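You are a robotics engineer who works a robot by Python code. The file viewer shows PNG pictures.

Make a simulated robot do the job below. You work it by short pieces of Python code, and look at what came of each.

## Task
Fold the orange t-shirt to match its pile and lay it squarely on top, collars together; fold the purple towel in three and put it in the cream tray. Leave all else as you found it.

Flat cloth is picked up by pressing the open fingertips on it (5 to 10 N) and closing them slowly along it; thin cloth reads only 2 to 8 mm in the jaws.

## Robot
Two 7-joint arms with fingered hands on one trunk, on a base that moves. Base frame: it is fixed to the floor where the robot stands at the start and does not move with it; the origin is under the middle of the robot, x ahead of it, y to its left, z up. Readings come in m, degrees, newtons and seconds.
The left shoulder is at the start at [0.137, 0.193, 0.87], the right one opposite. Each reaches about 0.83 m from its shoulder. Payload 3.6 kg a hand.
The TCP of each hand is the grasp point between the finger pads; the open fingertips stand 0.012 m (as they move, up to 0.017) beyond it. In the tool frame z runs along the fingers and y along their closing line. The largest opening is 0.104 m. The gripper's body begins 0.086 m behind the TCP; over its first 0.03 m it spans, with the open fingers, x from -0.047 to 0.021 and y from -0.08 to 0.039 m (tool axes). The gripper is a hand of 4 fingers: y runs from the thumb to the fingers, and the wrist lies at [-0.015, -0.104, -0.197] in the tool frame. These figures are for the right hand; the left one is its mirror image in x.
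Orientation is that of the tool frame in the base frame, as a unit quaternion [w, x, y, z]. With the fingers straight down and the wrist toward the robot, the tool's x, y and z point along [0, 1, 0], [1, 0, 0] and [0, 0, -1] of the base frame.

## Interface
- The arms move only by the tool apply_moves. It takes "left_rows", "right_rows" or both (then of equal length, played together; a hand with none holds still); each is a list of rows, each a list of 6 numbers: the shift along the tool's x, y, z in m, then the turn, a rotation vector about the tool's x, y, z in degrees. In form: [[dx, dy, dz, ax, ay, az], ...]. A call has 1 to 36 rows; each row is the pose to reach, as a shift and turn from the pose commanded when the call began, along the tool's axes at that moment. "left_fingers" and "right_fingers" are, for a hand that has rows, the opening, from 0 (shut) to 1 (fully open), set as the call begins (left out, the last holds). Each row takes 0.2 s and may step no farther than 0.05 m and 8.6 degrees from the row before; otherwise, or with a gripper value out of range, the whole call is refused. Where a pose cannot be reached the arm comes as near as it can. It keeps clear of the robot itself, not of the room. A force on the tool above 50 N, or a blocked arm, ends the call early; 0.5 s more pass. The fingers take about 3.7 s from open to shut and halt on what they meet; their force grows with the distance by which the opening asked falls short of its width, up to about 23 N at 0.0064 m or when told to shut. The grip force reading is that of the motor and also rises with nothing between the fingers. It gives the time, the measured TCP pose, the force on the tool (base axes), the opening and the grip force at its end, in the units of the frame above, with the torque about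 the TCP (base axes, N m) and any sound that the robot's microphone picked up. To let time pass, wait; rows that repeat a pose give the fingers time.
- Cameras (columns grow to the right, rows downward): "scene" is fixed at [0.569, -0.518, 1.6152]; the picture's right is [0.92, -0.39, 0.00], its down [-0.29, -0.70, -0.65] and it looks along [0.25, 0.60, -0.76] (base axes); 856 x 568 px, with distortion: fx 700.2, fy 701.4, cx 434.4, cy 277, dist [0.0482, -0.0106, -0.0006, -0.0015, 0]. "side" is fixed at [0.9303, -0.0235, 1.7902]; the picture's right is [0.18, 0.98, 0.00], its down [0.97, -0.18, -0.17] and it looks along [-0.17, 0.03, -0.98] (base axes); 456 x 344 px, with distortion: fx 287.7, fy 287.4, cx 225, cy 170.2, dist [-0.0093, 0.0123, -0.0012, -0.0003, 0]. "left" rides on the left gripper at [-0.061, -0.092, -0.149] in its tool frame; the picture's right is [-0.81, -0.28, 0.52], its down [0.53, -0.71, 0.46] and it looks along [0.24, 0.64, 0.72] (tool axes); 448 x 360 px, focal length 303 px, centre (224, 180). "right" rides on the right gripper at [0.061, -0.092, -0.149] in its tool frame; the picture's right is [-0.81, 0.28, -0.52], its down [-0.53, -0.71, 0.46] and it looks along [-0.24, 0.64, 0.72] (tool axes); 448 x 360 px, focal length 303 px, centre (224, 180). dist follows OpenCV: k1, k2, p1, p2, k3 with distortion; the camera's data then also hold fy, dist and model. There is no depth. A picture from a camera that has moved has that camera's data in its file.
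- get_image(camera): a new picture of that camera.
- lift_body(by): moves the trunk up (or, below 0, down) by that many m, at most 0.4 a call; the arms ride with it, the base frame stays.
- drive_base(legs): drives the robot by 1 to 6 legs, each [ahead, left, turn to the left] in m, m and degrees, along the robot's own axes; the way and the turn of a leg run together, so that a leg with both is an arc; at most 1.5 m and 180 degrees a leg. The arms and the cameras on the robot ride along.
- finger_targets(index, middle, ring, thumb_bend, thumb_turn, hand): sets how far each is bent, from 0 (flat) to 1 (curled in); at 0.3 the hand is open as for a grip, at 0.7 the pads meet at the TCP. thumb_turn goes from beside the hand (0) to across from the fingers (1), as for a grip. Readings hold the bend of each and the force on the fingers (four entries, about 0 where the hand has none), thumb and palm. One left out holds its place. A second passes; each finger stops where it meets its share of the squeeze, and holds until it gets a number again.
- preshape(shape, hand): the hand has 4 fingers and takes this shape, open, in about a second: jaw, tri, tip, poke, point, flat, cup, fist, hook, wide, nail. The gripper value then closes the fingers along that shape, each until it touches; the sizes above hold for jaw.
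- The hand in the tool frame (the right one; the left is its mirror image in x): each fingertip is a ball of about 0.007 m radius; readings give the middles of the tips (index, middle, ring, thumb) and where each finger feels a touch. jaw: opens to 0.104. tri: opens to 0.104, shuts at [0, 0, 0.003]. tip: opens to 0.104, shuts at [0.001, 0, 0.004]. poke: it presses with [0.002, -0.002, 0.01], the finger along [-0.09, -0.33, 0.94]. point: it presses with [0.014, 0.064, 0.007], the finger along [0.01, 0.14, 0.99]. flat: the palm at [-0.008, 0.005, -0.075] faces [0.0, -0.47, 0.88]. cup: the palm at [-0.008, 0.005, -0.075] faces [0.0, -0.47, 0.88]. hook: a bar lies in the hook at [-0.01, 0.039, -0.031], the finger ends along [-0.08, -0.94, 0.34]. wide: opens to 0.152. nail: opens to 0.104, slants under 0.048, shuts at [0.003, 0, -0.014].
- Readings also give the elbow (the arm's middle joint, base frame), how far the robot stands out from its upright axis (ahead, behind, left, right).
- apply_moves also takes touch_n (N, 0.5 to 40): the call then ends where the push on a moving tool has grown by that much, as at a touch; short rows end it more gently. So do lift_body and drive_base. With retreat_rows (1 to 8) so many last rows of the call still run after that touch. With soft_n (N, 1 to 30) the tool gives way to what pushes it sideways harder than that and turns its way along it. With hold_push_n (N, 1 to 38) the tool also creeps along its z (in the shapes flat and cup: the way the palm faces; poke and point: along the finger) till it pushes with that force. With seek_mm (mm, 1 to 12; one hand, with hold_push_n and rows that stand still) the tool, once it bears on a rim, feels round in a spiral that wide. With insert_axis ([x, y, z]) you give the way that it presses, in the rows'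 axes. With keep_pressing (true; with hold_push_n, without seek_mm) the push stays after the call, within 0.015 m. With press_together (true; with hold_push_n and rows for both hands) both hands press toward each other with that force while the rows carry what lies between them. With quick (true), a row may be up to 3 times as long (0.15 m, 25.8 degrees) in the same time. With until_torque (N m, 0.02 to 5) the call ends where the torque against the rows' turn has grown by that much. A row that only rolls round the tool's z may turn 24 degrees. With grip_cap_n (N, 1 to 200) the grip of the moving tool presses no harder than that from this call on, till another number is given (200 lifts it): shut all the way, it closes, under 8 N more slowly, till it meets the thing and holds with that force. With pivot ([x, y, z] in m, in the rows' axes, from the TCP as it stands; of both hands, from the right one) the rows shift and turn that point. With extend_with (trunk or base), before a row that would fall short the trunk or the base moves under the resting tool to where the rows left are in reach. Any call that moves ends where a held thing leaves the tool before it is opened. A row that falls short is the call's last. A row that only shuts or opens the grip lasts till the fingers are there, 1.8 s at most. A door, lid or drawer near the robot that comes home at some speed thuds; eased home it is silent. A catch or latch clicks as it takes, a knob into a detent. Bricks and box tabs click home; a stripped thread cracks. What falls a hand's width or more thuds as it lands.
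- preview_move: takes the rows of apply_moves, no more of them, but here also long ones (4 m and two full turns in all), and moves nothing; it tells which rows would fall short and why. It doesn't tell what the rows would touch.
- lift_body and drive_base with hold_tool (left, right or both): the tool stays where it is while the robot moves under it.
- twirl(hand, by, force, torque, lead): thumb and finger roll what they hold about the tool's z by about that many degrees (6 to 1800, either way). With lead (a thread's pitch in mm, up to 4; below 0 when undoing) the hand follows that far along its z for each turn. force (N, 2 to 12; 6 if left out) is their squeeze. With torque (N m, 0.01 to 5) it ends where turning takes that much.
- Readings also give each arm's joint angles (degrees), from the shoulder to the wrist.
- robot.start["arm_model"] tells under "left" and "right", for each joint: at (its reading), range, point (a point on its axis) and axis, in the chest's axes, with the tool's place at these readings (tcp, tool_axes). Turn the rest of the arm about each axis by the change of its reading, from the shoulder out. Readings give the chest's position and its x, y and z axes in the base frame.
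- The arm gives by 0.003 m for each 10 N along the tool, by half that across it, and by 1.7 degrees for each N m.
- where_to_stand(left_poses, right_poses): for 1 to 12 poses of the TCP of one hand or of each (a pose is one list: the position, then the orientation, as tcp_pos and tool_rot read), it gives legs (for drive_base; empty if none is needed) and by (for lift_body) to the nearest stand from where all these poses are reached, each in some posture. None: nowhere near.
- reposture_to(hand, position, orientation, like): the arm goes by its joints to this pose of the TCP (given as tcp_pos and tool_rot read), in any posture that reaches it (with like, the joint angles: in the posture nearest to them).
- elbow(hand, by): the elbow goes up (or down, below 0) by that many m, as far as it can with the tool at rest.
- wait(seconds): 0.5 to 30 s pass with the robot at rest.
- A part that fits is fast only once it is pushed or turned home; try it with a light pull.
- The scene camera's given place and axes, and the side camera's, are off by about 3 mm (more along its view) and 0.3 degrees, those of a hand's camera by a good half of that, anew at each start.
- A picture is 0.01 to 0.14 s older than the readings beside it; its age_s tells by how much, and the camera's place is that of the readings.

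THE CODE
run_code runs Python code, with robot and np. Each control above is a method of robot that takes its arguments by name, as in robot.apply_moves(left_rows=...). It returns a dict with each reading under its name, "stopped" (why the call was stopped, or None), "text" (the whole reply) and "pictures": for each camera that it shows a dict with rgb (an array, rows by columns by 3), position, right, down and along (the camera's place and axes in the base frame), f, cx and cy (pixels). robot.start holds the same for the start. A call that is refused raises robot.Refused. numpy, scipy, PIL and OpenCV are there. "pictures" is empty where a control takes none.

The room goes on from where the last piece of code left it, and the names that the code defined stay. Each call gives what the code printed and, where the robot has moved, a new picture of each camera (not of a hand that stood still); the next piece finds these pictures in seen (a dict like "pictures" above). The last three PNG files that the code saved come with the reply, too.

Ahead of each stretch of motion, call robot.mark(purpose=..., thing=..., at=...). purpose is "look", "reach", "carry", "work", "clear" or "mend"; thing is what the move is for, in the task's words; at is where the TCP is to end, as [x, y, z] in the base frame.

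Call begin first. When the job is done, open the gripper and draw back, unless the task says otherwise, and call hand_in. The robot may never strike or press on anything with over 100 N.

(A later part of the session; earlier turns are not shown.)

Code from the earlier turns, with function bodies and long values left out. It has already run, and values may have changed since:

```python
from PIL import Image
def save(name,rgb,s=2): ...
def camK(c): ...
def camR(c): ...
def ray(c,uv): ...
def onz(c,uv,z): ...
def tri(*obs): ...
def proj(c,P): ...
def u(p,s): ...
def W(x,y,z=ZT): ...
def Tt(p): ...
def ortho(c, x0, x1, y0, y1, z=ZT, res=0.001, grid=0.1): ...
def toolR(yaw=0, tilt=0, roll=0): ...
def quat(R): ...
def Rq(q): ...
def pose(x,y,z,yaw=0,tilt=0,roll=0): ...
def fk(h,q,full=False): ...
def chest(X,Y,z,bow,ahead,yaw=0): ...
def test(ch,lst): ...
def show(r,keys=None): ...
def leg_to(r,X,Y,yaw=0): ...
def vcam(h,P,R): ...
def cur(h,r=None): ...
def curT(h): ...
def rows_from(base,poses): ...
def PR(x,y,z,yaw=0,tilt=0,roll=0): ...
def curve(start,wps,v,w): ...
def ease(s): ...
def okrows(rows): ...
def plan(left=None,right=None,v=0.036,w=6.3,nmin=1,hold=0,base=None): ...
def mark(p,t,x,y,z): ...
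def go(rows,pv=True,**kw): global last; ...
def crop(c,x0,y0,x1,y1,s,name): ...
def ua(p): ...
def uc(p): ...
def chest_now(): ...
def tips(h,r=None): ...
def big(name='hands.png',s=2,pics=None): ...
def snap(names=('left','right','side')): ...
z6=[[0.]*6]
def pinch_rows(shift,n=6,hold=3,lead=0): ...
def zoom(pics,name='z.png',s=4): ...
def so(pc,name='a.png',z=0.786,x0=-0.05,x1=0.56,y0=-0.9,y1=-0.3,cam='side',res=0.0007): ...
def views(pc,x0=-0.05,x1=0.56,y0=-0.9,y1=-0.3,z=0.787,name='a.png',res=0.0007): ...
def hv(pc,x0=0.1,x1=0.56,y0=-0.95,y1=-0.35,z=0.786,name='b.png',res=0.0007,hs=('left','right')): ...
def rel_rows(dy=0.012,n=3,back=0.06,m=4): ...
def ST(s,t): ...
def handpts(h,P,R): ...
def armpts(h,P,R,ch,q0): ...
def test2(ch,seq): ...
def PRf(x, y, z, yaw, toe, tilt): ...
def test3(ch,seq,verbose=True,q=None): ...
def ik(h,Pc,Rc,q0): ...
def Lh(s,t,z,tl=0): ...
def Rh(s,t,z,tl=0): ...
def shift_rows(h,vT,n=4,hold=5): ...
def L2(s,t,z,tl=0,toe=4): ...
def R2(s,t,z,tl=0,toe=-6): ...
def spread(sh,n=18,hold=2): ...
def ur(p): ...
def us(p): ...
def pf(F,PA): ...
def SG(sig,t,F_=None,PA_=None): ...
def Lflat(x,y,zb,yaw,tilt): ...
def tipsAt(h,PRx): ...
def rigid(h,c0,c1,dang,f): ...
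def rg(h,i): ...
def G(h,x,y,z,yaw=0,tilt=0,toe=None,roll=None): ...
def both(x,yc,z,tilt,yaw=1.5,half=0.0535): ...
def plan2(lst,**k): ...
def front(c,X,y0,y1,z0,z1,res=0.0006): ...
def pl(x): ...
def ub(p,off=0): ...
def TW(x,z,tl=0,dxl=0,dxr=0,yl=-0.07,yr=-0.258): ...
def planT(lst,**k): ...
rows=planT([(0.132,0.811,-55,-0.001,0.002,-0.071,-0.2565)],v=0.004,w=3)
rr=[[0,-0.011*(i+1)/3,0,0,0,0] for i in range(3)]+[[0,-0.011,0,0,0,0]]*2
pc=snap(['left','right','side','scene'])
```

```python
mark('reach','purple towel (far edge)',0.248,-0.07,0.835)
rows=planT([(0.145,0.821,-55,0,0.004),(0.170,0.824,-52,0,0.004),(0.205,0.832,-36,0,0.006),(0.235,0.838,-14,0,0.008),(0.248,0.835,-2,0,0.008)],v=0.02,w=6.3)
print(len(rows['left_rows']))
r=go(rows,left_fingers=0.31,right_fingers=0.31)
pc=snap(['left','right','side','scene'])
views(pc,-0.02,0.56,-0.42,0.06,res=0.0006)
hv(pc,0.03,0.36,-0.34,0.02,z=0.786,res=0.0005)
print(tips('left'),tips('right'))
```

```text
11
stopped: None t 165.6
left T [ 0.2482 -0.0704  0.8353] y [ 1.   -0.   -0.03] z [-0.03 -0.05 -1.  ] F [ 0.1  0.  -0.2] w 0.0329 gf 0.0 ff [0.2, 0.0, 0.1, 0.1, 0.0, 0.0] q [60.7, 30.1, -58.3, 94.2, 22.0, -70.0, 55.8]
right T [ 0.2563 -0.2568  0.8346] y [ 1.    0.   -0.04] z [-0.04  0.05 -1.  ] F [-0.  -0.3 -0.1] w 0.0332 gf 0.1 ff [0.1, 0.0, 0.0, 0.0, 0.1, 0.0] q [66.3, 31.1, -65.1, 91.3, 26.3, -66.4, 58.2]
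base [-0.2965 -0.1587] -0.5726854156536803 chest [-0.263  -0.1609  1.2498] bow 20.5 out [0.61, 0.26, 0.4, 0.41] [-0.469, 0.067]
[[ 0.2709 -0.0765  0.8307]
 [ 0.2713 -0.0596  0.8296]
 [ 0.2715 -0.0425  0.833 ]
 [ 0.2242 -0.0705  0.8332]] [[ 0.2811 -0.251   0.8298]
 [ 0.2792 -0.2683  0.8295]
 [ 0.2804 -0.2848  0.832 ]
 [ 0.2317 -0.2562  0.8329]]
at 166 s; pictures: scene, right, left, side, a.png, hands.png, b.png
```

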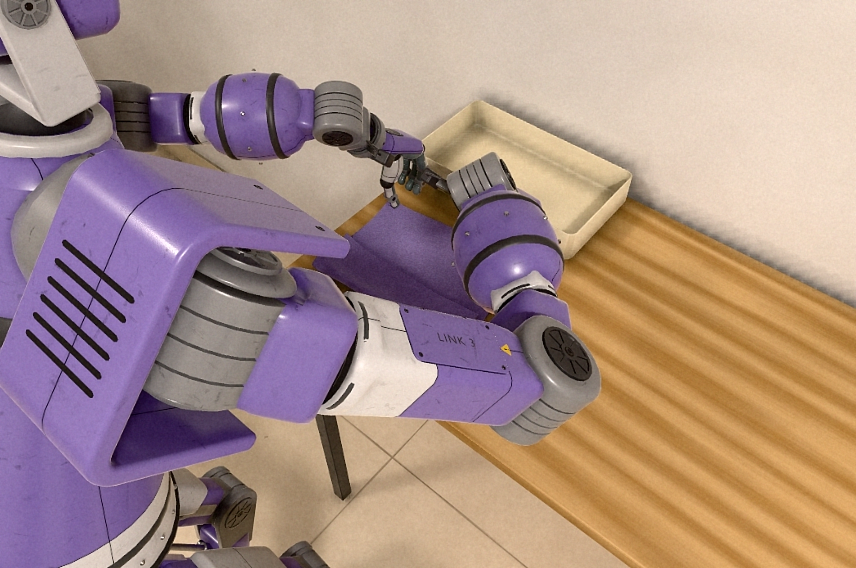

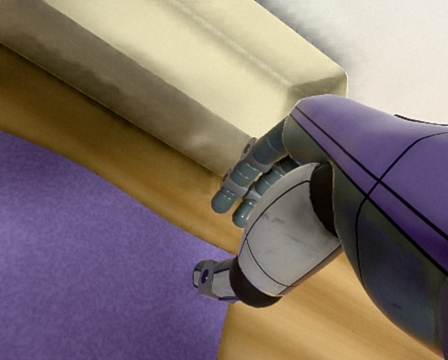

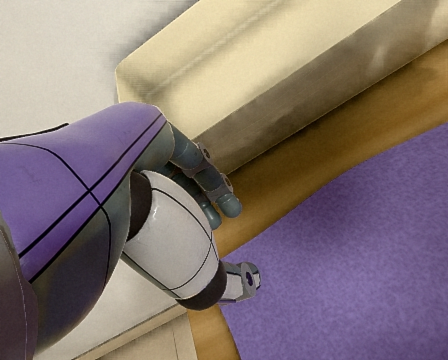

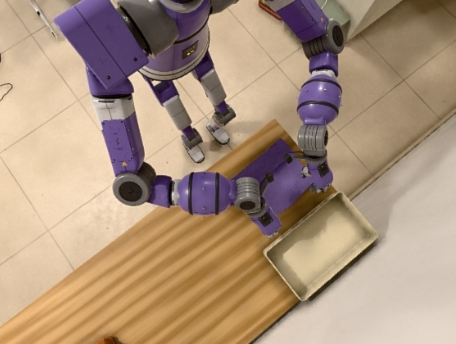

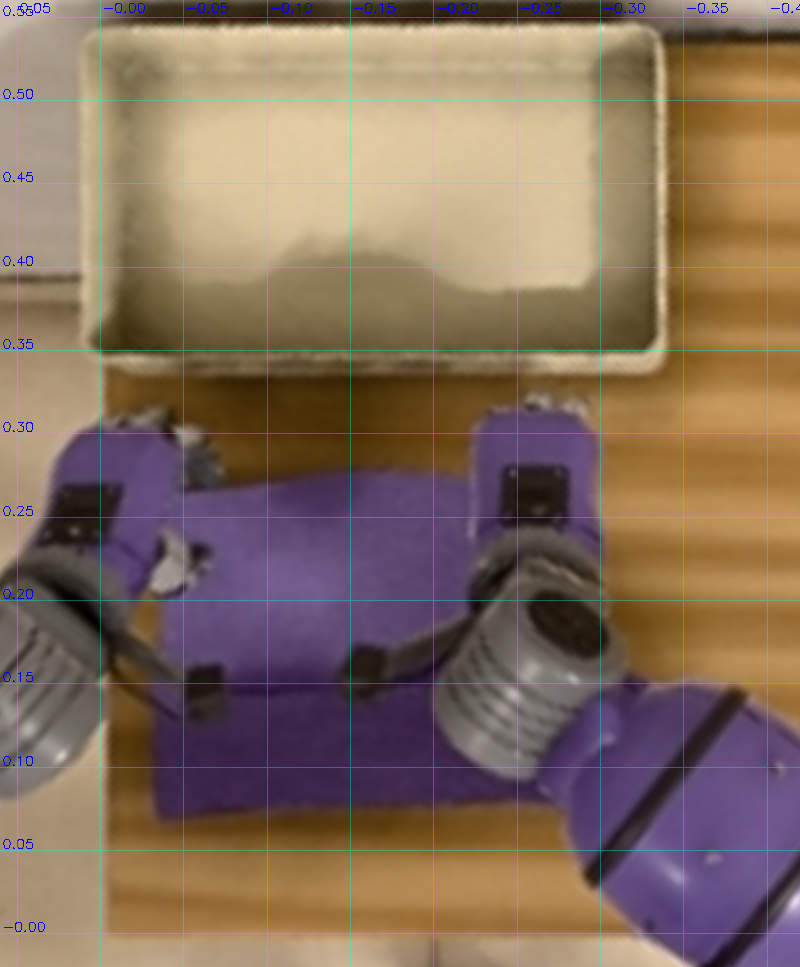

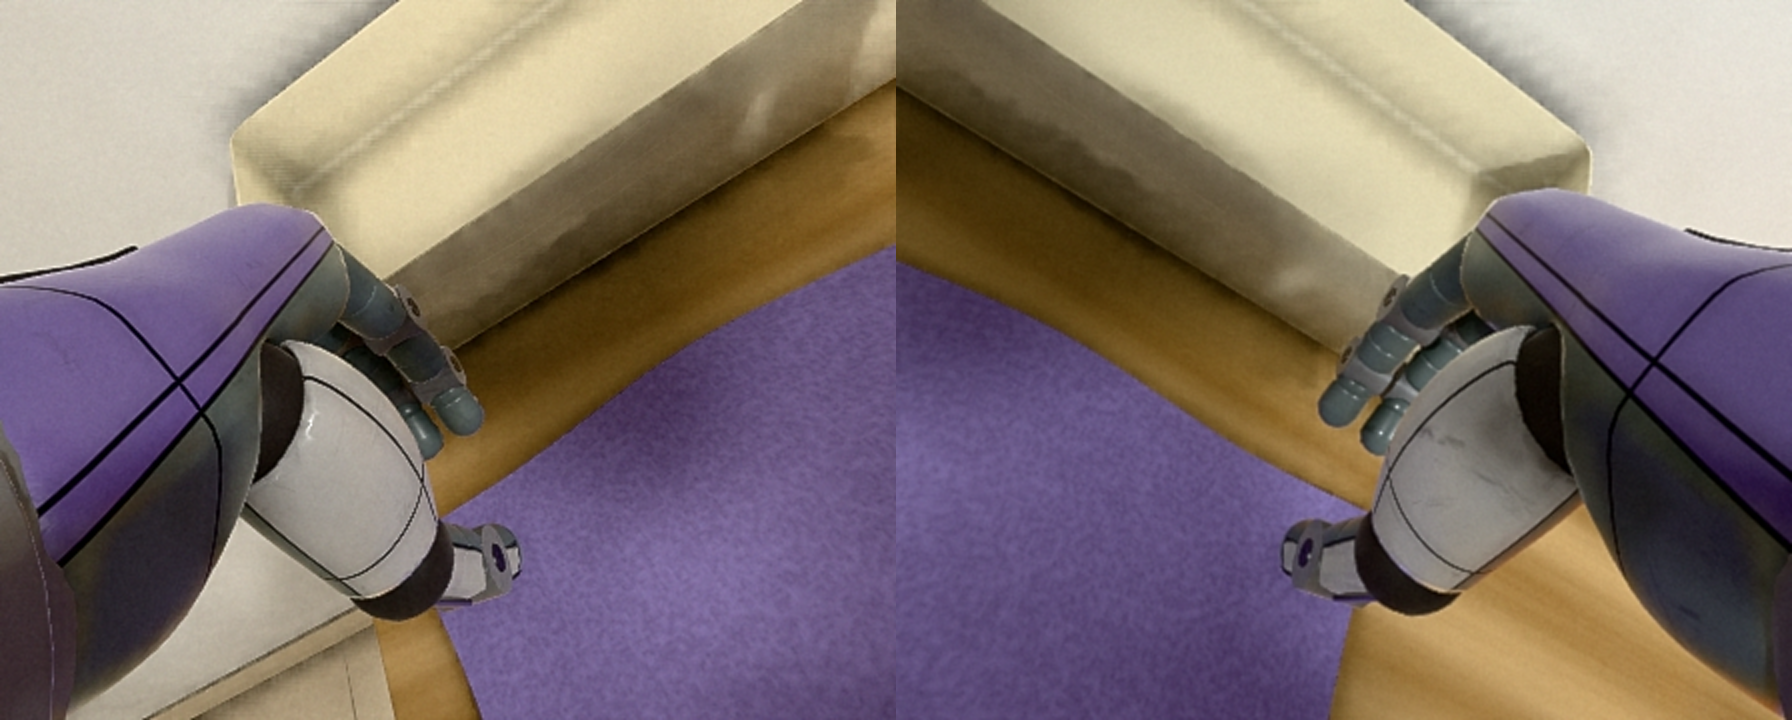

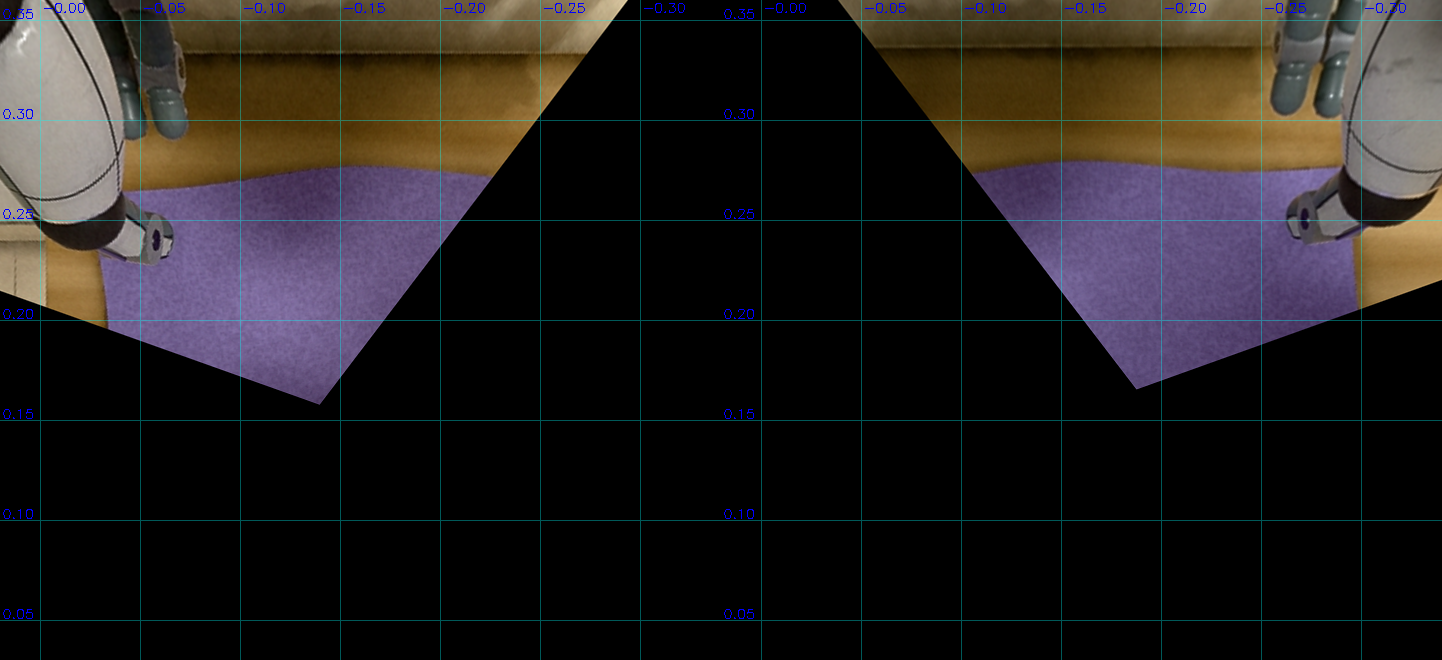

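```python
ch=chest_now()
seq=[TW(0.252,0.794,-1,0,0.007),TW(0.236,0.81,3,0,0.007),TW(0.21,0.838,12,0,0.007),TW(0.175,0.85,24,0,0.007),TW(0.14,0.84,35,0,0.007),TW(0.118,0.82,40,0,0.007),TW(0.118,0.82,45,0,0.007),TW(0.118,0.82,50,0,0.007),TW(0.07,0.86,45,0,0.007)]
print(test3(ch,seq))
print(robot.start['arm_model']['right'])
```

```text
L [ 59.  29. -61.  88.  19. -63.  58.] 0.000 52 R [ 62.  29. -65.  85.  21. -60.  58.] 0.000 52 clear 0.038 (7, 7)
L [ 56.  32. -60.  96.  13. -65.  62.] 0.000 48 R [ 58.  31. -62.  94.  15. -63.  61.] 0.000 50 clear 0.038 (7, 7)
L [ 46.  34. -54. 109.  -1. -67.  64.] 0.000 35 R [ 48.  34. -56. 107.   1. -65.  64.] 0.000 37 clear 0.038 (7, 7)
L [ 29.  33. -47. 118. -23. -61.  65.] 0.000 26 R [ 30.  32. -47. 116. -21. -60.  64.] 0.000 28 clear 0.038 (7, 7)
L [ 14.  29. -42. 117. -48. -50.  74.] 0.000 27 R [ 15.  29. -42. 116. -47. -48.  73.] 0.000 28 clear 0.038 (7, 7)
L [  7.  27. -41. 113. -67. -44.  87.] 0.000 31 R [  8.  27. -41. 112. -65. -43.  86.] 0.000 32 clear 0.038 (7, 7)
L [  7.  28. -43. 109. -78. -45.  97.] 0.000 35 R [  8.  27. -42. 109. -77. -43.  97.] 0.000 35 clear 0.038 (7, 7)
L [ 10.  29. -48. 105. -87. -50. 107.] 0.000 39 R [ 11.  29. -48. 105. -86. -48. 107.] 0.000 39 clear 0.038 (7, 7)
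L [  1.  32. -45. 122. -77. -51.  92.] 0.000 22 R [  2.  33. -45. 122. -76. -49.  91.] 0.000 22 clear 0.038 (7, 7)
[ 0.    21.841  0.038]
{'at': [162.39, 35.5, -65.58, 106.24, 87.85, -110.29, 68.73], 'range': [[-66.0, 170.0], [-23.0, 147.0], [-147.0, 147.0], [2.0, 144.0], [-164.0, 164.0], [-115.0, 115.0], [-172.0, 172.0]], 'point': [[0.02, -0.1246, 0.0], [0.02, -0.1926, 0.0], [0.0431, -0.247, 0.0726], [0.09, -0.3522, 0.2604], [0.0679, -0.2819, 0.323], [0.0104, -0.1107, 0.3987], [0.0649, -0.1107, 0.3907]], 'axis': [[0.0, -1.0, 0.0], [0.9531, 0.0, -0.3025], [0.2463, -0.5808, 0.7759], [-0.9405, -0.3366, 0.0466], [-0.2936, 0.8741, 0.387], [0.1355, -0.3627, 0.922], [0.9894, 0.0, -0.1454]], 'slides': [False, False, False, False, False, False, False], 'tcp': [0.2233, -0.0957, 0.3318], 'tool_axes': [[0.0, 1.0, 0.0], [0.7116, 0.0, 0.7026], [0.7026, 0.0, -0.7116]]}
at 166 s; pictures: none, as the robot has not moved
```

```python
mark('reach','purple towel (far edge)',0.252,-0.07,0.792)
rows=planT([(0.251,0.815,-1,0,0.007),(0.252,0.800,-1,0,0.007),(0.252,0.789,-1,0,0.007)],v=0.012)
r=go(rows,touch_n=4)
r=go(dict(left_rows=z6*3,right_rows=z6*3),pv=False,hold_push_n=7)
print(tips('left'),tips('right'))
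pc=snap(['left','right']);zoom(pc);hv(pc,0.15,0.36,-0.34,0.02,z=0.785,res=0.0005)
```

```text
stopped: stopped in row 4 (left hand): the force on the tool changed by as much as was asked; the commanded pose now lies on the row's line, as far along as the tool got t 168.2
left T [ 0.2515 -0.0703  0.7941] y [ 1.    0.   -0.02] z [-0.02 -0.05 -1.  ] F [0.5 0.2 1.2] w 0.0338 gf 0.1 ff [0.1, 0.1, 0.0, 0.0, 0.0, 0.0] q [58.5, 28.4, -60.2, 87.7, 18.7, -62.9, 57.1]
right T [ 0.2587 -0.2585  0.7939] y [ 1.   -0.   -0.02] z [-0.02  0.05 -1.  ] F [0.  0.  0.8] w 0.0332 gf 0.1 ff [0.1, 0.0, 0.1, 0.0, 0.1, 0.0] q [63.7, 29.4, -66.9, 85.3, 22.0, -59.8, 59.8]
base [-0.2965 -0.1587] -0.5726854156536803 chest [-0.2634 -0.161   1.2499] bow 20.5 out [0.61, 0.26, 0.4, 0.4] [-0.47, 0.067]
stopped: None t 169.1
left T [ 0.2519 -0.0706  0.7939] y [ 1.    0.   -0.02] z [-0.02 -0.05 -1.  ] F [-0.5 -0.2  7.7] w 0.031 gf 0.0 ff [0.0, 0.0, 0.1, 0.1, 0.1, 0.0] q [58.5, 28.3, -60.2, 87.2, 18.9, -62.6, 57.0]
right T [ 0.259  -0.2581  0.7934] y [ 1.   -0.   -0.02] z [-0.02  0.06 -1.  ] F [ 0.1 -0.   8.4] w 0.0313 gf 0.1 ff [0.0, 0.1, 0.0, 0.1, 0.0, 0.0] q [63.6, 29.2, -66.9, 84.8, 22.2, -59.5, 59.7]
base [-0.2965 -0.1587] -0.5726854156536803 chest [-0.2644 -0.161   1.2502] bow 20.4 out [0.62, 0.26, 0.4, 0.4] [-0.47, 0.067]
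[[ 0.2748 -0.0766  0.7897]
 [ 0.2751 -0.0597  0.7884]
 [ 0.2752 -0.0425  0.7917]
 [ 0.2274 -0.0703  0.7901]] [[ 0.2839 -0.2523  0.7891]
 [ 0.2819 -0.2696  0.7887]
 [ 0.2829 -0.2861  0.7912]
 [ 0.2344 -0.2573  0.7913]]
at 169 s; pictures: scene, right, left, side, z.png, b.png
```

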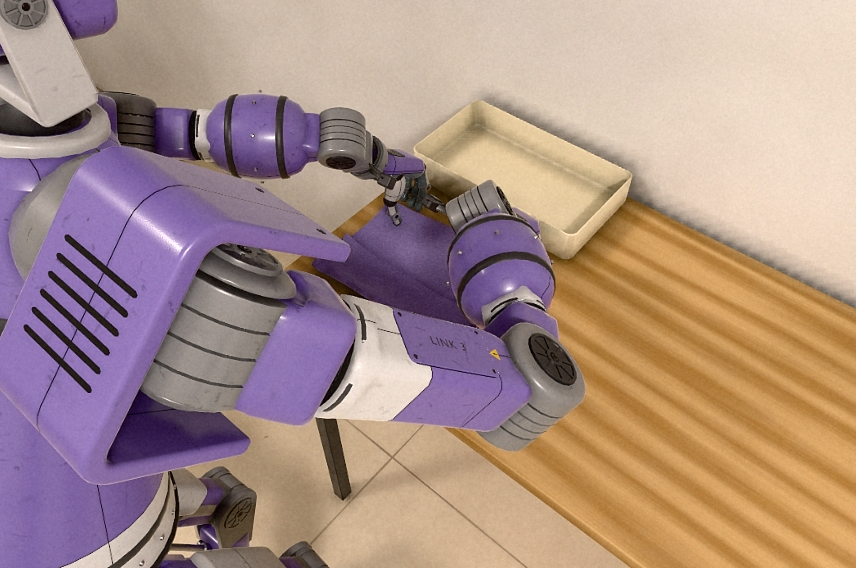

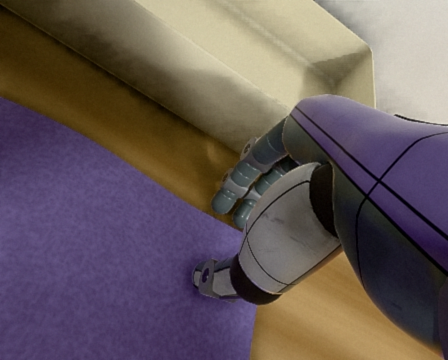

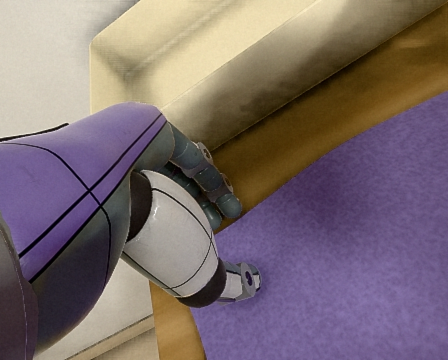

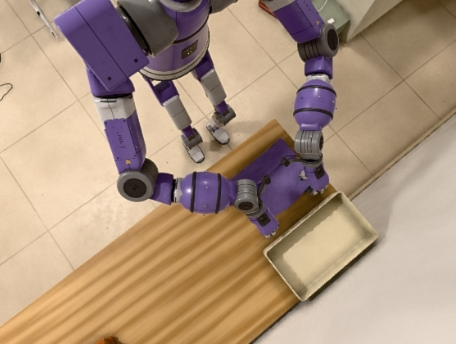

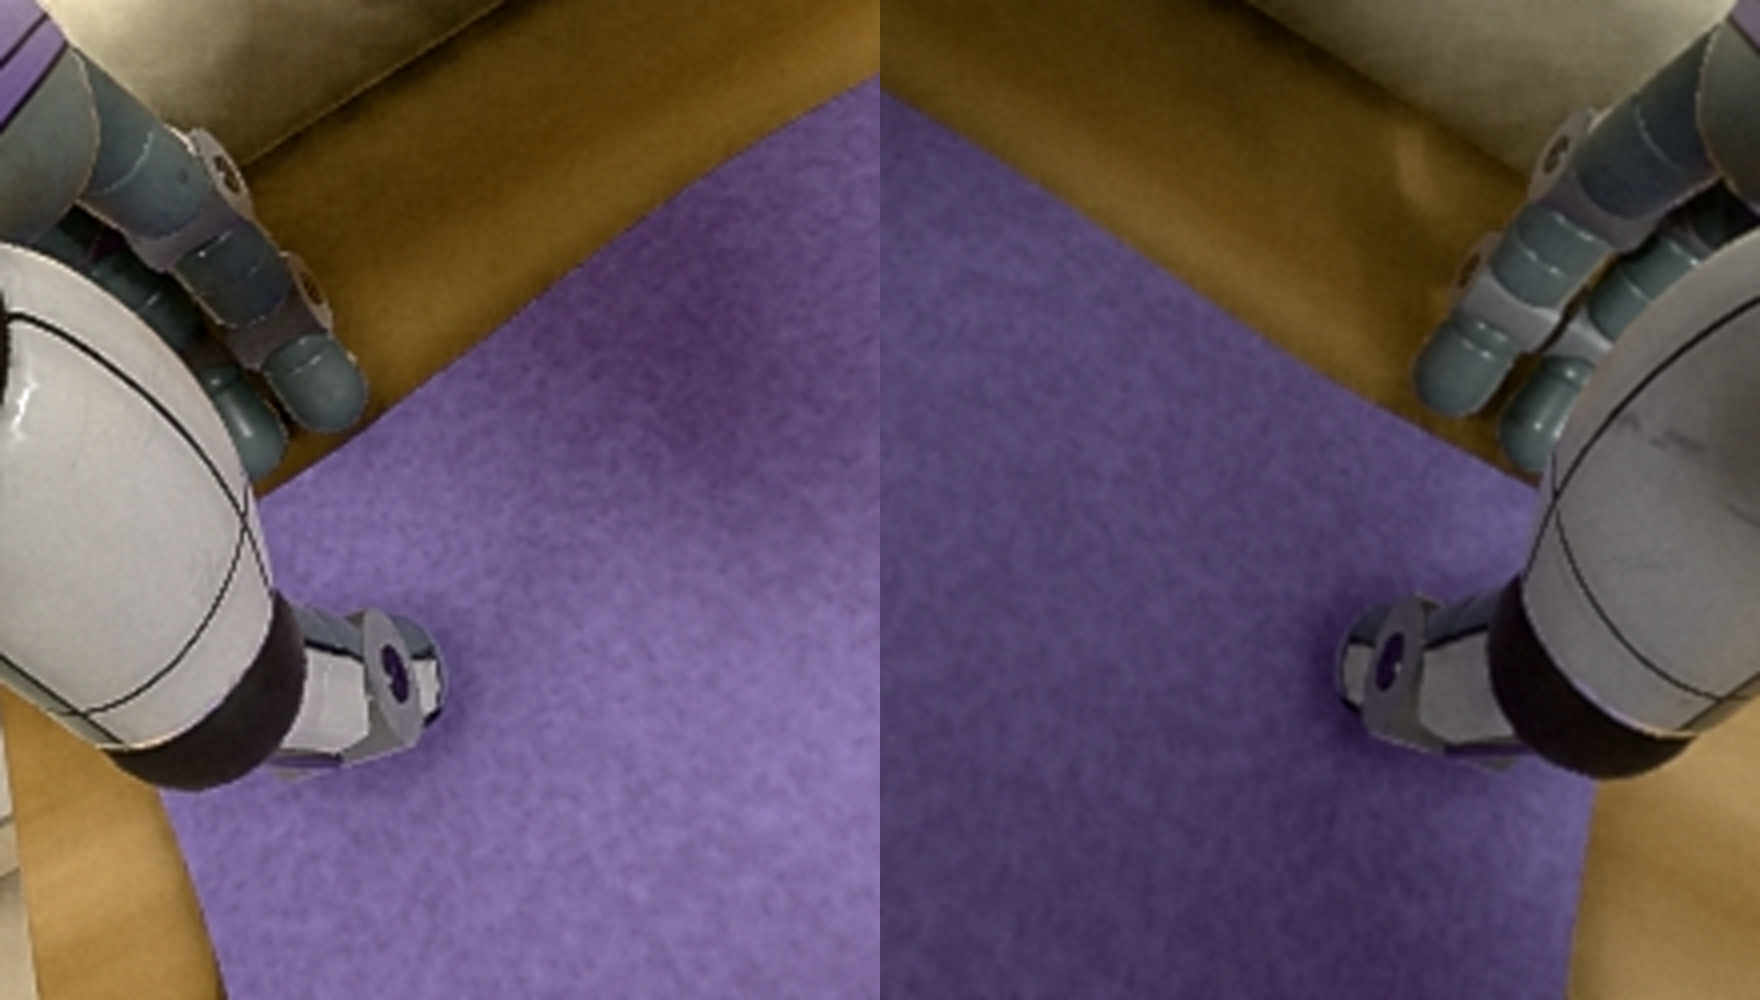

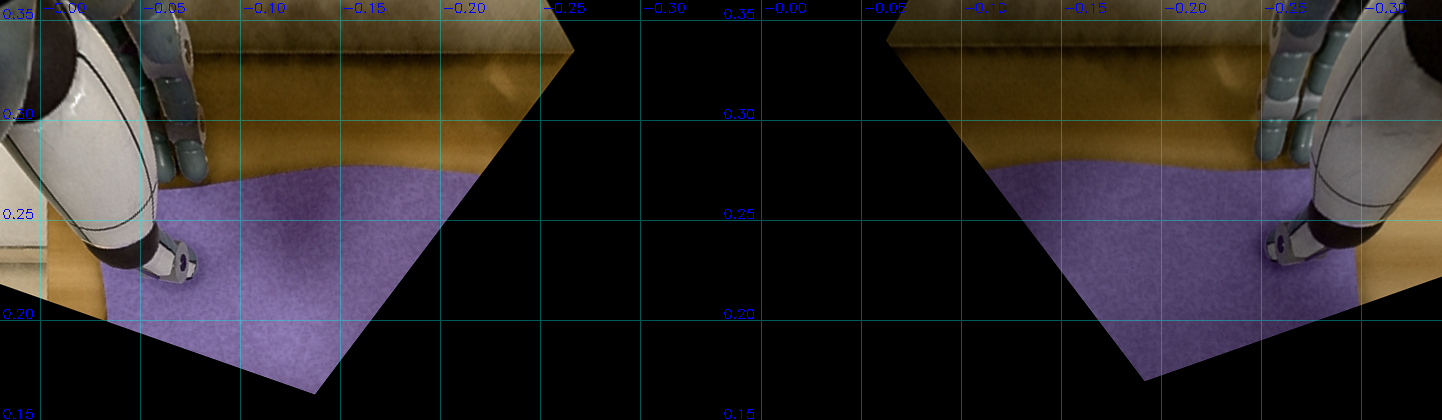

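```python
mark('work','purple towel (pinch far edge)',0.24,-0.07,0.794)
r=go(dict(left_rows=shift_rows('left',(-0.012,0)),right_rows=shift_rows('right',(-0.012,0))),pv=False,hold_push_n=7,left_fingers=0,right_fingers=0)
print(tips('left'),tips('right'))
pc=snap(['left','right','side']);zoom(pc);hv(pc,0.15,0.36,-0.34,0.02,z=0.785,res=0.0005)
Image.fromarray(ortho(pc['side'],-0.02,0.4,-0.42,0.06,z=0.787,res=0.0006,grid=0.05)).save('a.png')
```

```text
stopped: None t 171.4
left T [ 0.2396 -0.0708  0.7941] y [ 1.    0.   -0.02] z [-0.02 -0.06 -1.  ] F [-1.8 -0.4  7.7] w 0.0 gf 23.2 ff [0.1, 0.1, 0.1, 0.0, 0.0, 0.0] q [57.0, 29.4, -60.0, 90.5, 17.6, -63.8, 58.3]
right T [ 0.2464 -0.2574  0.7938] y [ 1.   -0.   -0.02] z [-0.02  0.05 -1.  ] F [-1.1  0.7  5.6] w 0.0 gf 23.0 ff [0.0, 0.0, 0.0, 0.0, 0.0, 0.1] q [62.3, 30.4, -66.8, 88.4, 20.4, -61.0, 61.2]
base [-0.2966 -0.1586] -0.5726854156536803 chest [-0.2642 -0.1609  1.25  ] bow 20.5 out [0.59, 0.26, 0.4, 0.4] [-0.47, 0.067]
[[ 0.2441 -0.0765  0.7894]
 [ 0.2428 -0.0592  0.7899]
 [ 0.2393 -0.0431  0.7913]
 [ 0.2299 -0.0715  0.7907]] [[ 0.2507 -0.2491  0.789 ]
 [ 0.2494 -0.27    0.7888]
 [ 0.2459 -0.2848  0.7918]
 [ 0.2366 -0.2578  0.7917]]
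at 171 s; pictures: scene, right, left, side, z.png, b.png, a.png
```

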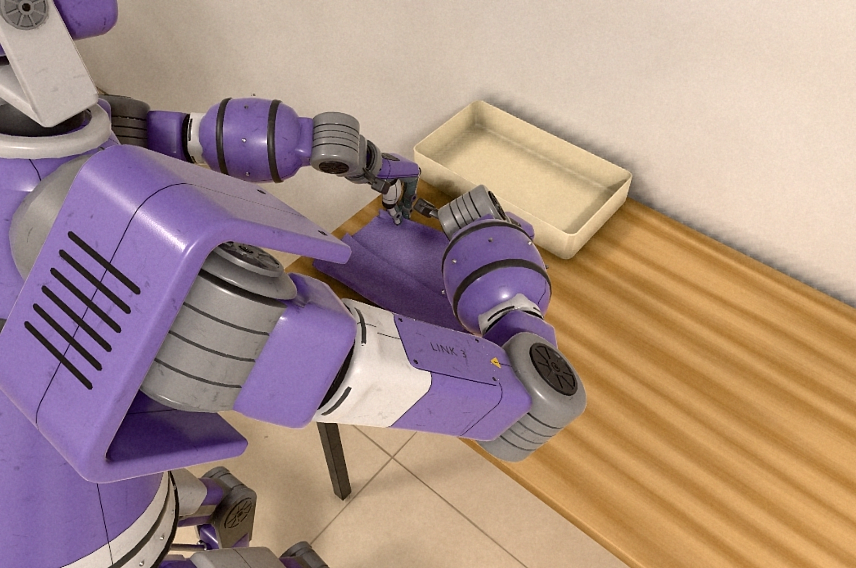

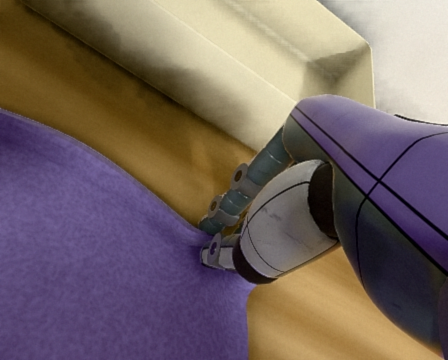

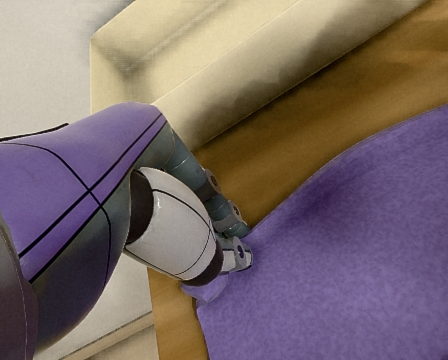

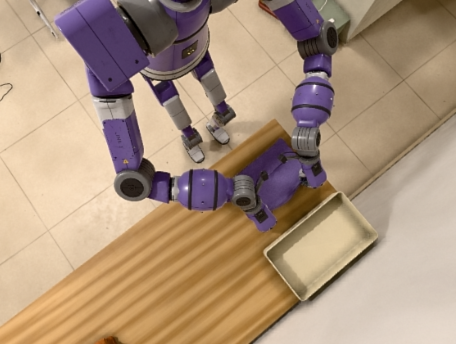

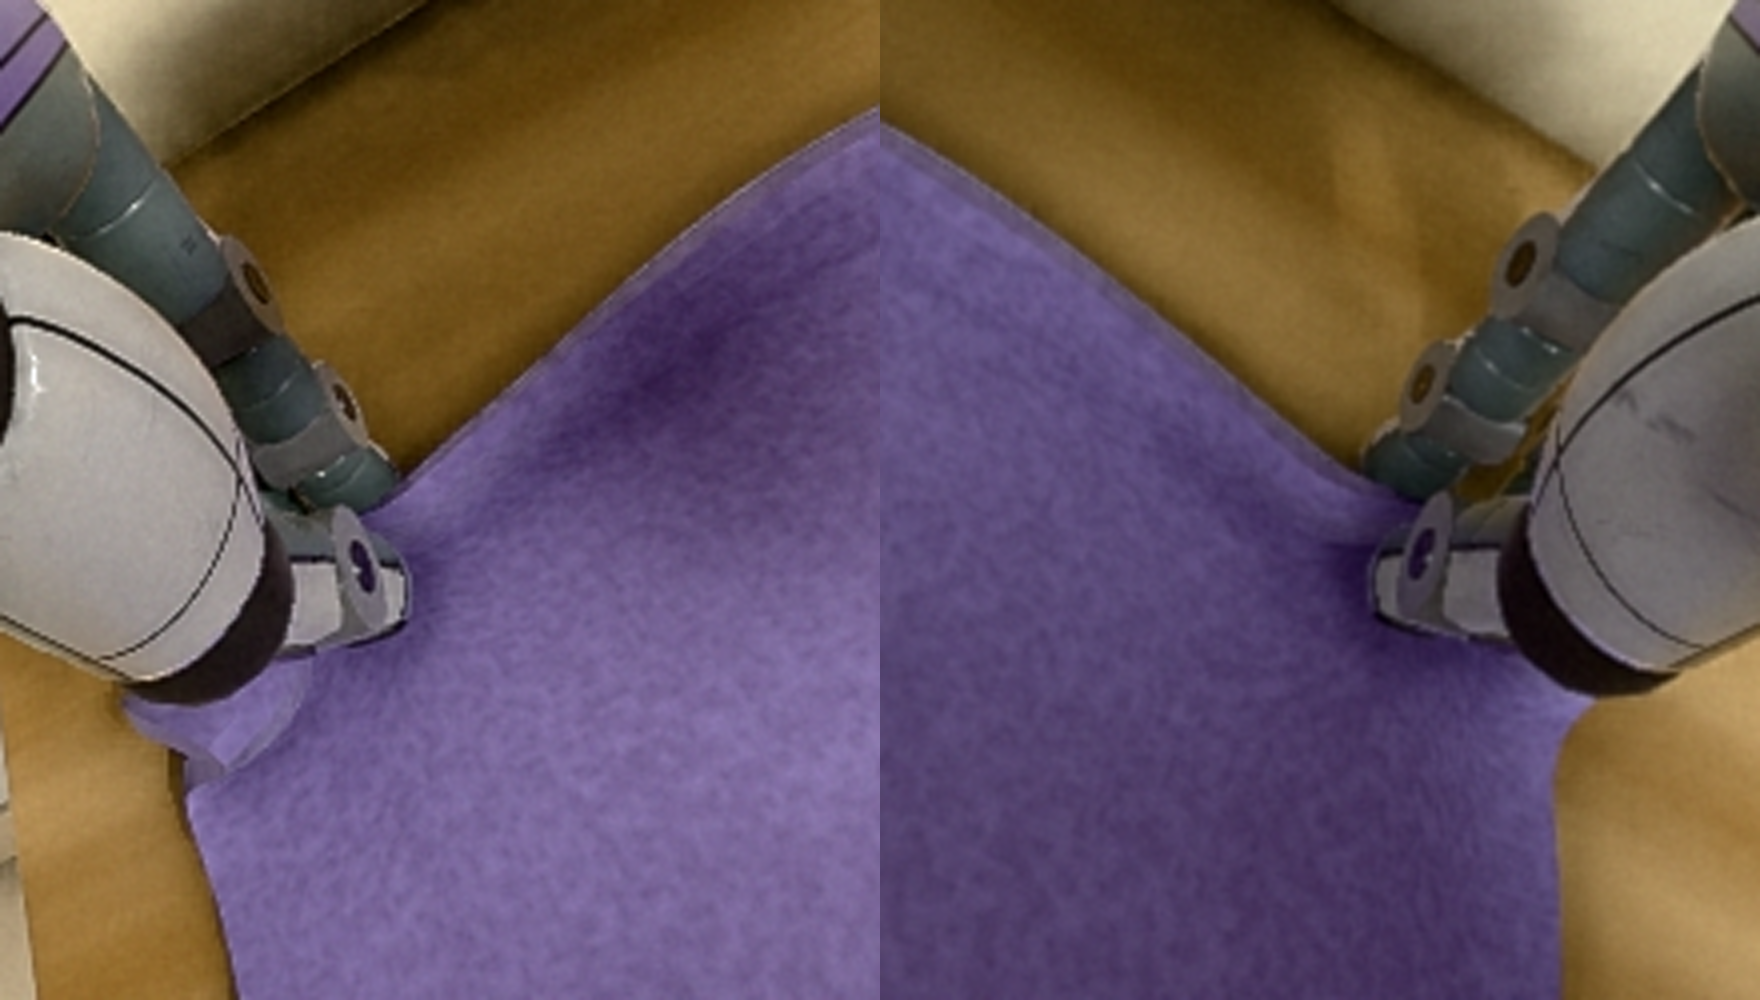

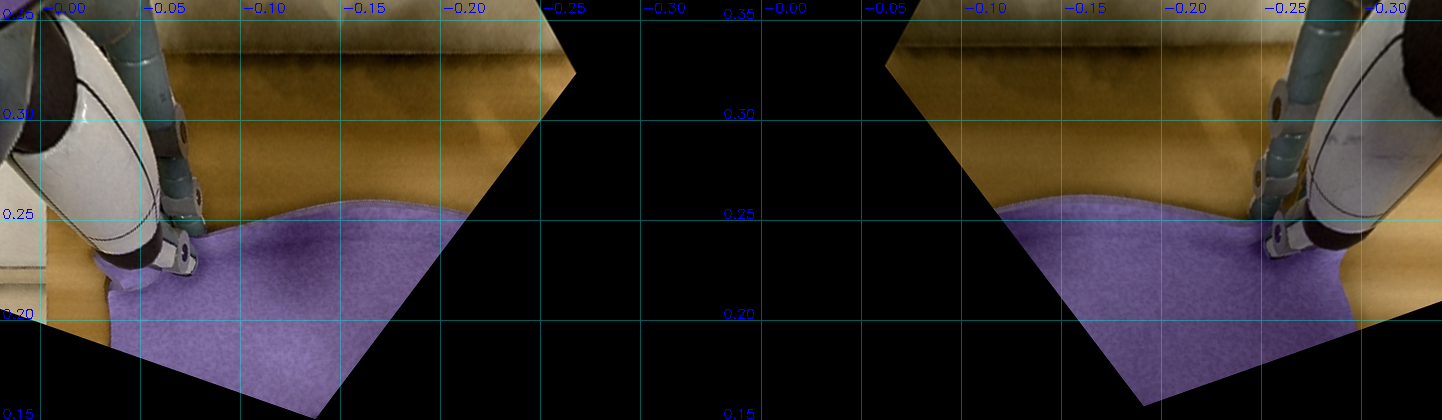

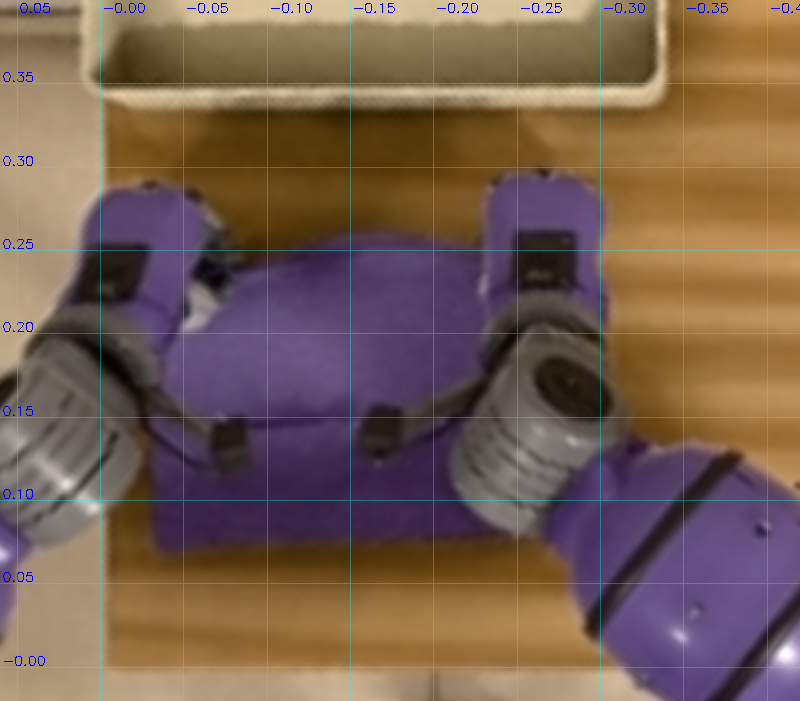

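```python
mark('work','purple towel (fold far third)',0.108,-0.07,0.825)
rows=planT([(0.234,0.812,2,0,0.007),(0.214,0.836,10,0,0.007),(0.178,0.850,22,0,0.007)],v=0.016,w=5)
print(len(rows['left_rows']))
r=go(rows)
print(tips('left'),tips('right'))
pc=snap(['left','right','side','scene']);big(pics=pc);hv(pc,0.03,0.3,-0.34,0.02,z=0.787,res=0.0005)
Image.fromarray(ortho(pc['side'],-0.02,0.4,-0.42,0.06,z=0.787,res=0.0006,grid=0.05)).save('a.png')
```

```text
6
stopped: None t 173.1
left T [ 0.1783 -0.0698  0.8476] y [0.93 0.   0.38] z [ 0.38 -0.05 -0.92] F [ 0.5 -0.1 -0.1] w 0.0 gf 23.3 ff [0.0, 0.0, 0.0, 0.0, 0.1, 0.0] q [41.6, 38.7, -61.4, 116.9, -18.9, -66.7, 76.2]
right T [ 0.1855 -0.2584  0.8478] y [0.93 0.   0.37] z [ 0.37  0.05 -0.93] F [-0.1  0.2 -0.2] w 0.0 gf 22.6 ff [0.0, 0.0, 0.0, 0.0, 0.1, 0.0] q [47.8, 40.5, -67.4, 115.5, -16.4, -66.0, 79.7]
base [-0.2965 -0.1587] -0.5726854156536803 chest [-0.2631 -0.1609  1.2501] bow 20.5 out [0.51, 0.26, 0.44, 0.45] [-0.47, 0.067]
[[ 0.1842 -0.0767  0.8454]
 [ 0.1828 -0.0581  0.8451]
 [ 0.1789 -0.042   0.8451]
 [ 0.1722 -0.0717  0.8416]] [[ 0.1918 -0.25    0.8453]
 [ 0.1901 -0.271   0.8444]
 [ 0.1857 -0.2858  0.846 ]
 [ 0.1772 -0.2588  0.8421]]
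at 173 s; pictures: scene, right, left, side, hands.png, b.png, a.png
```

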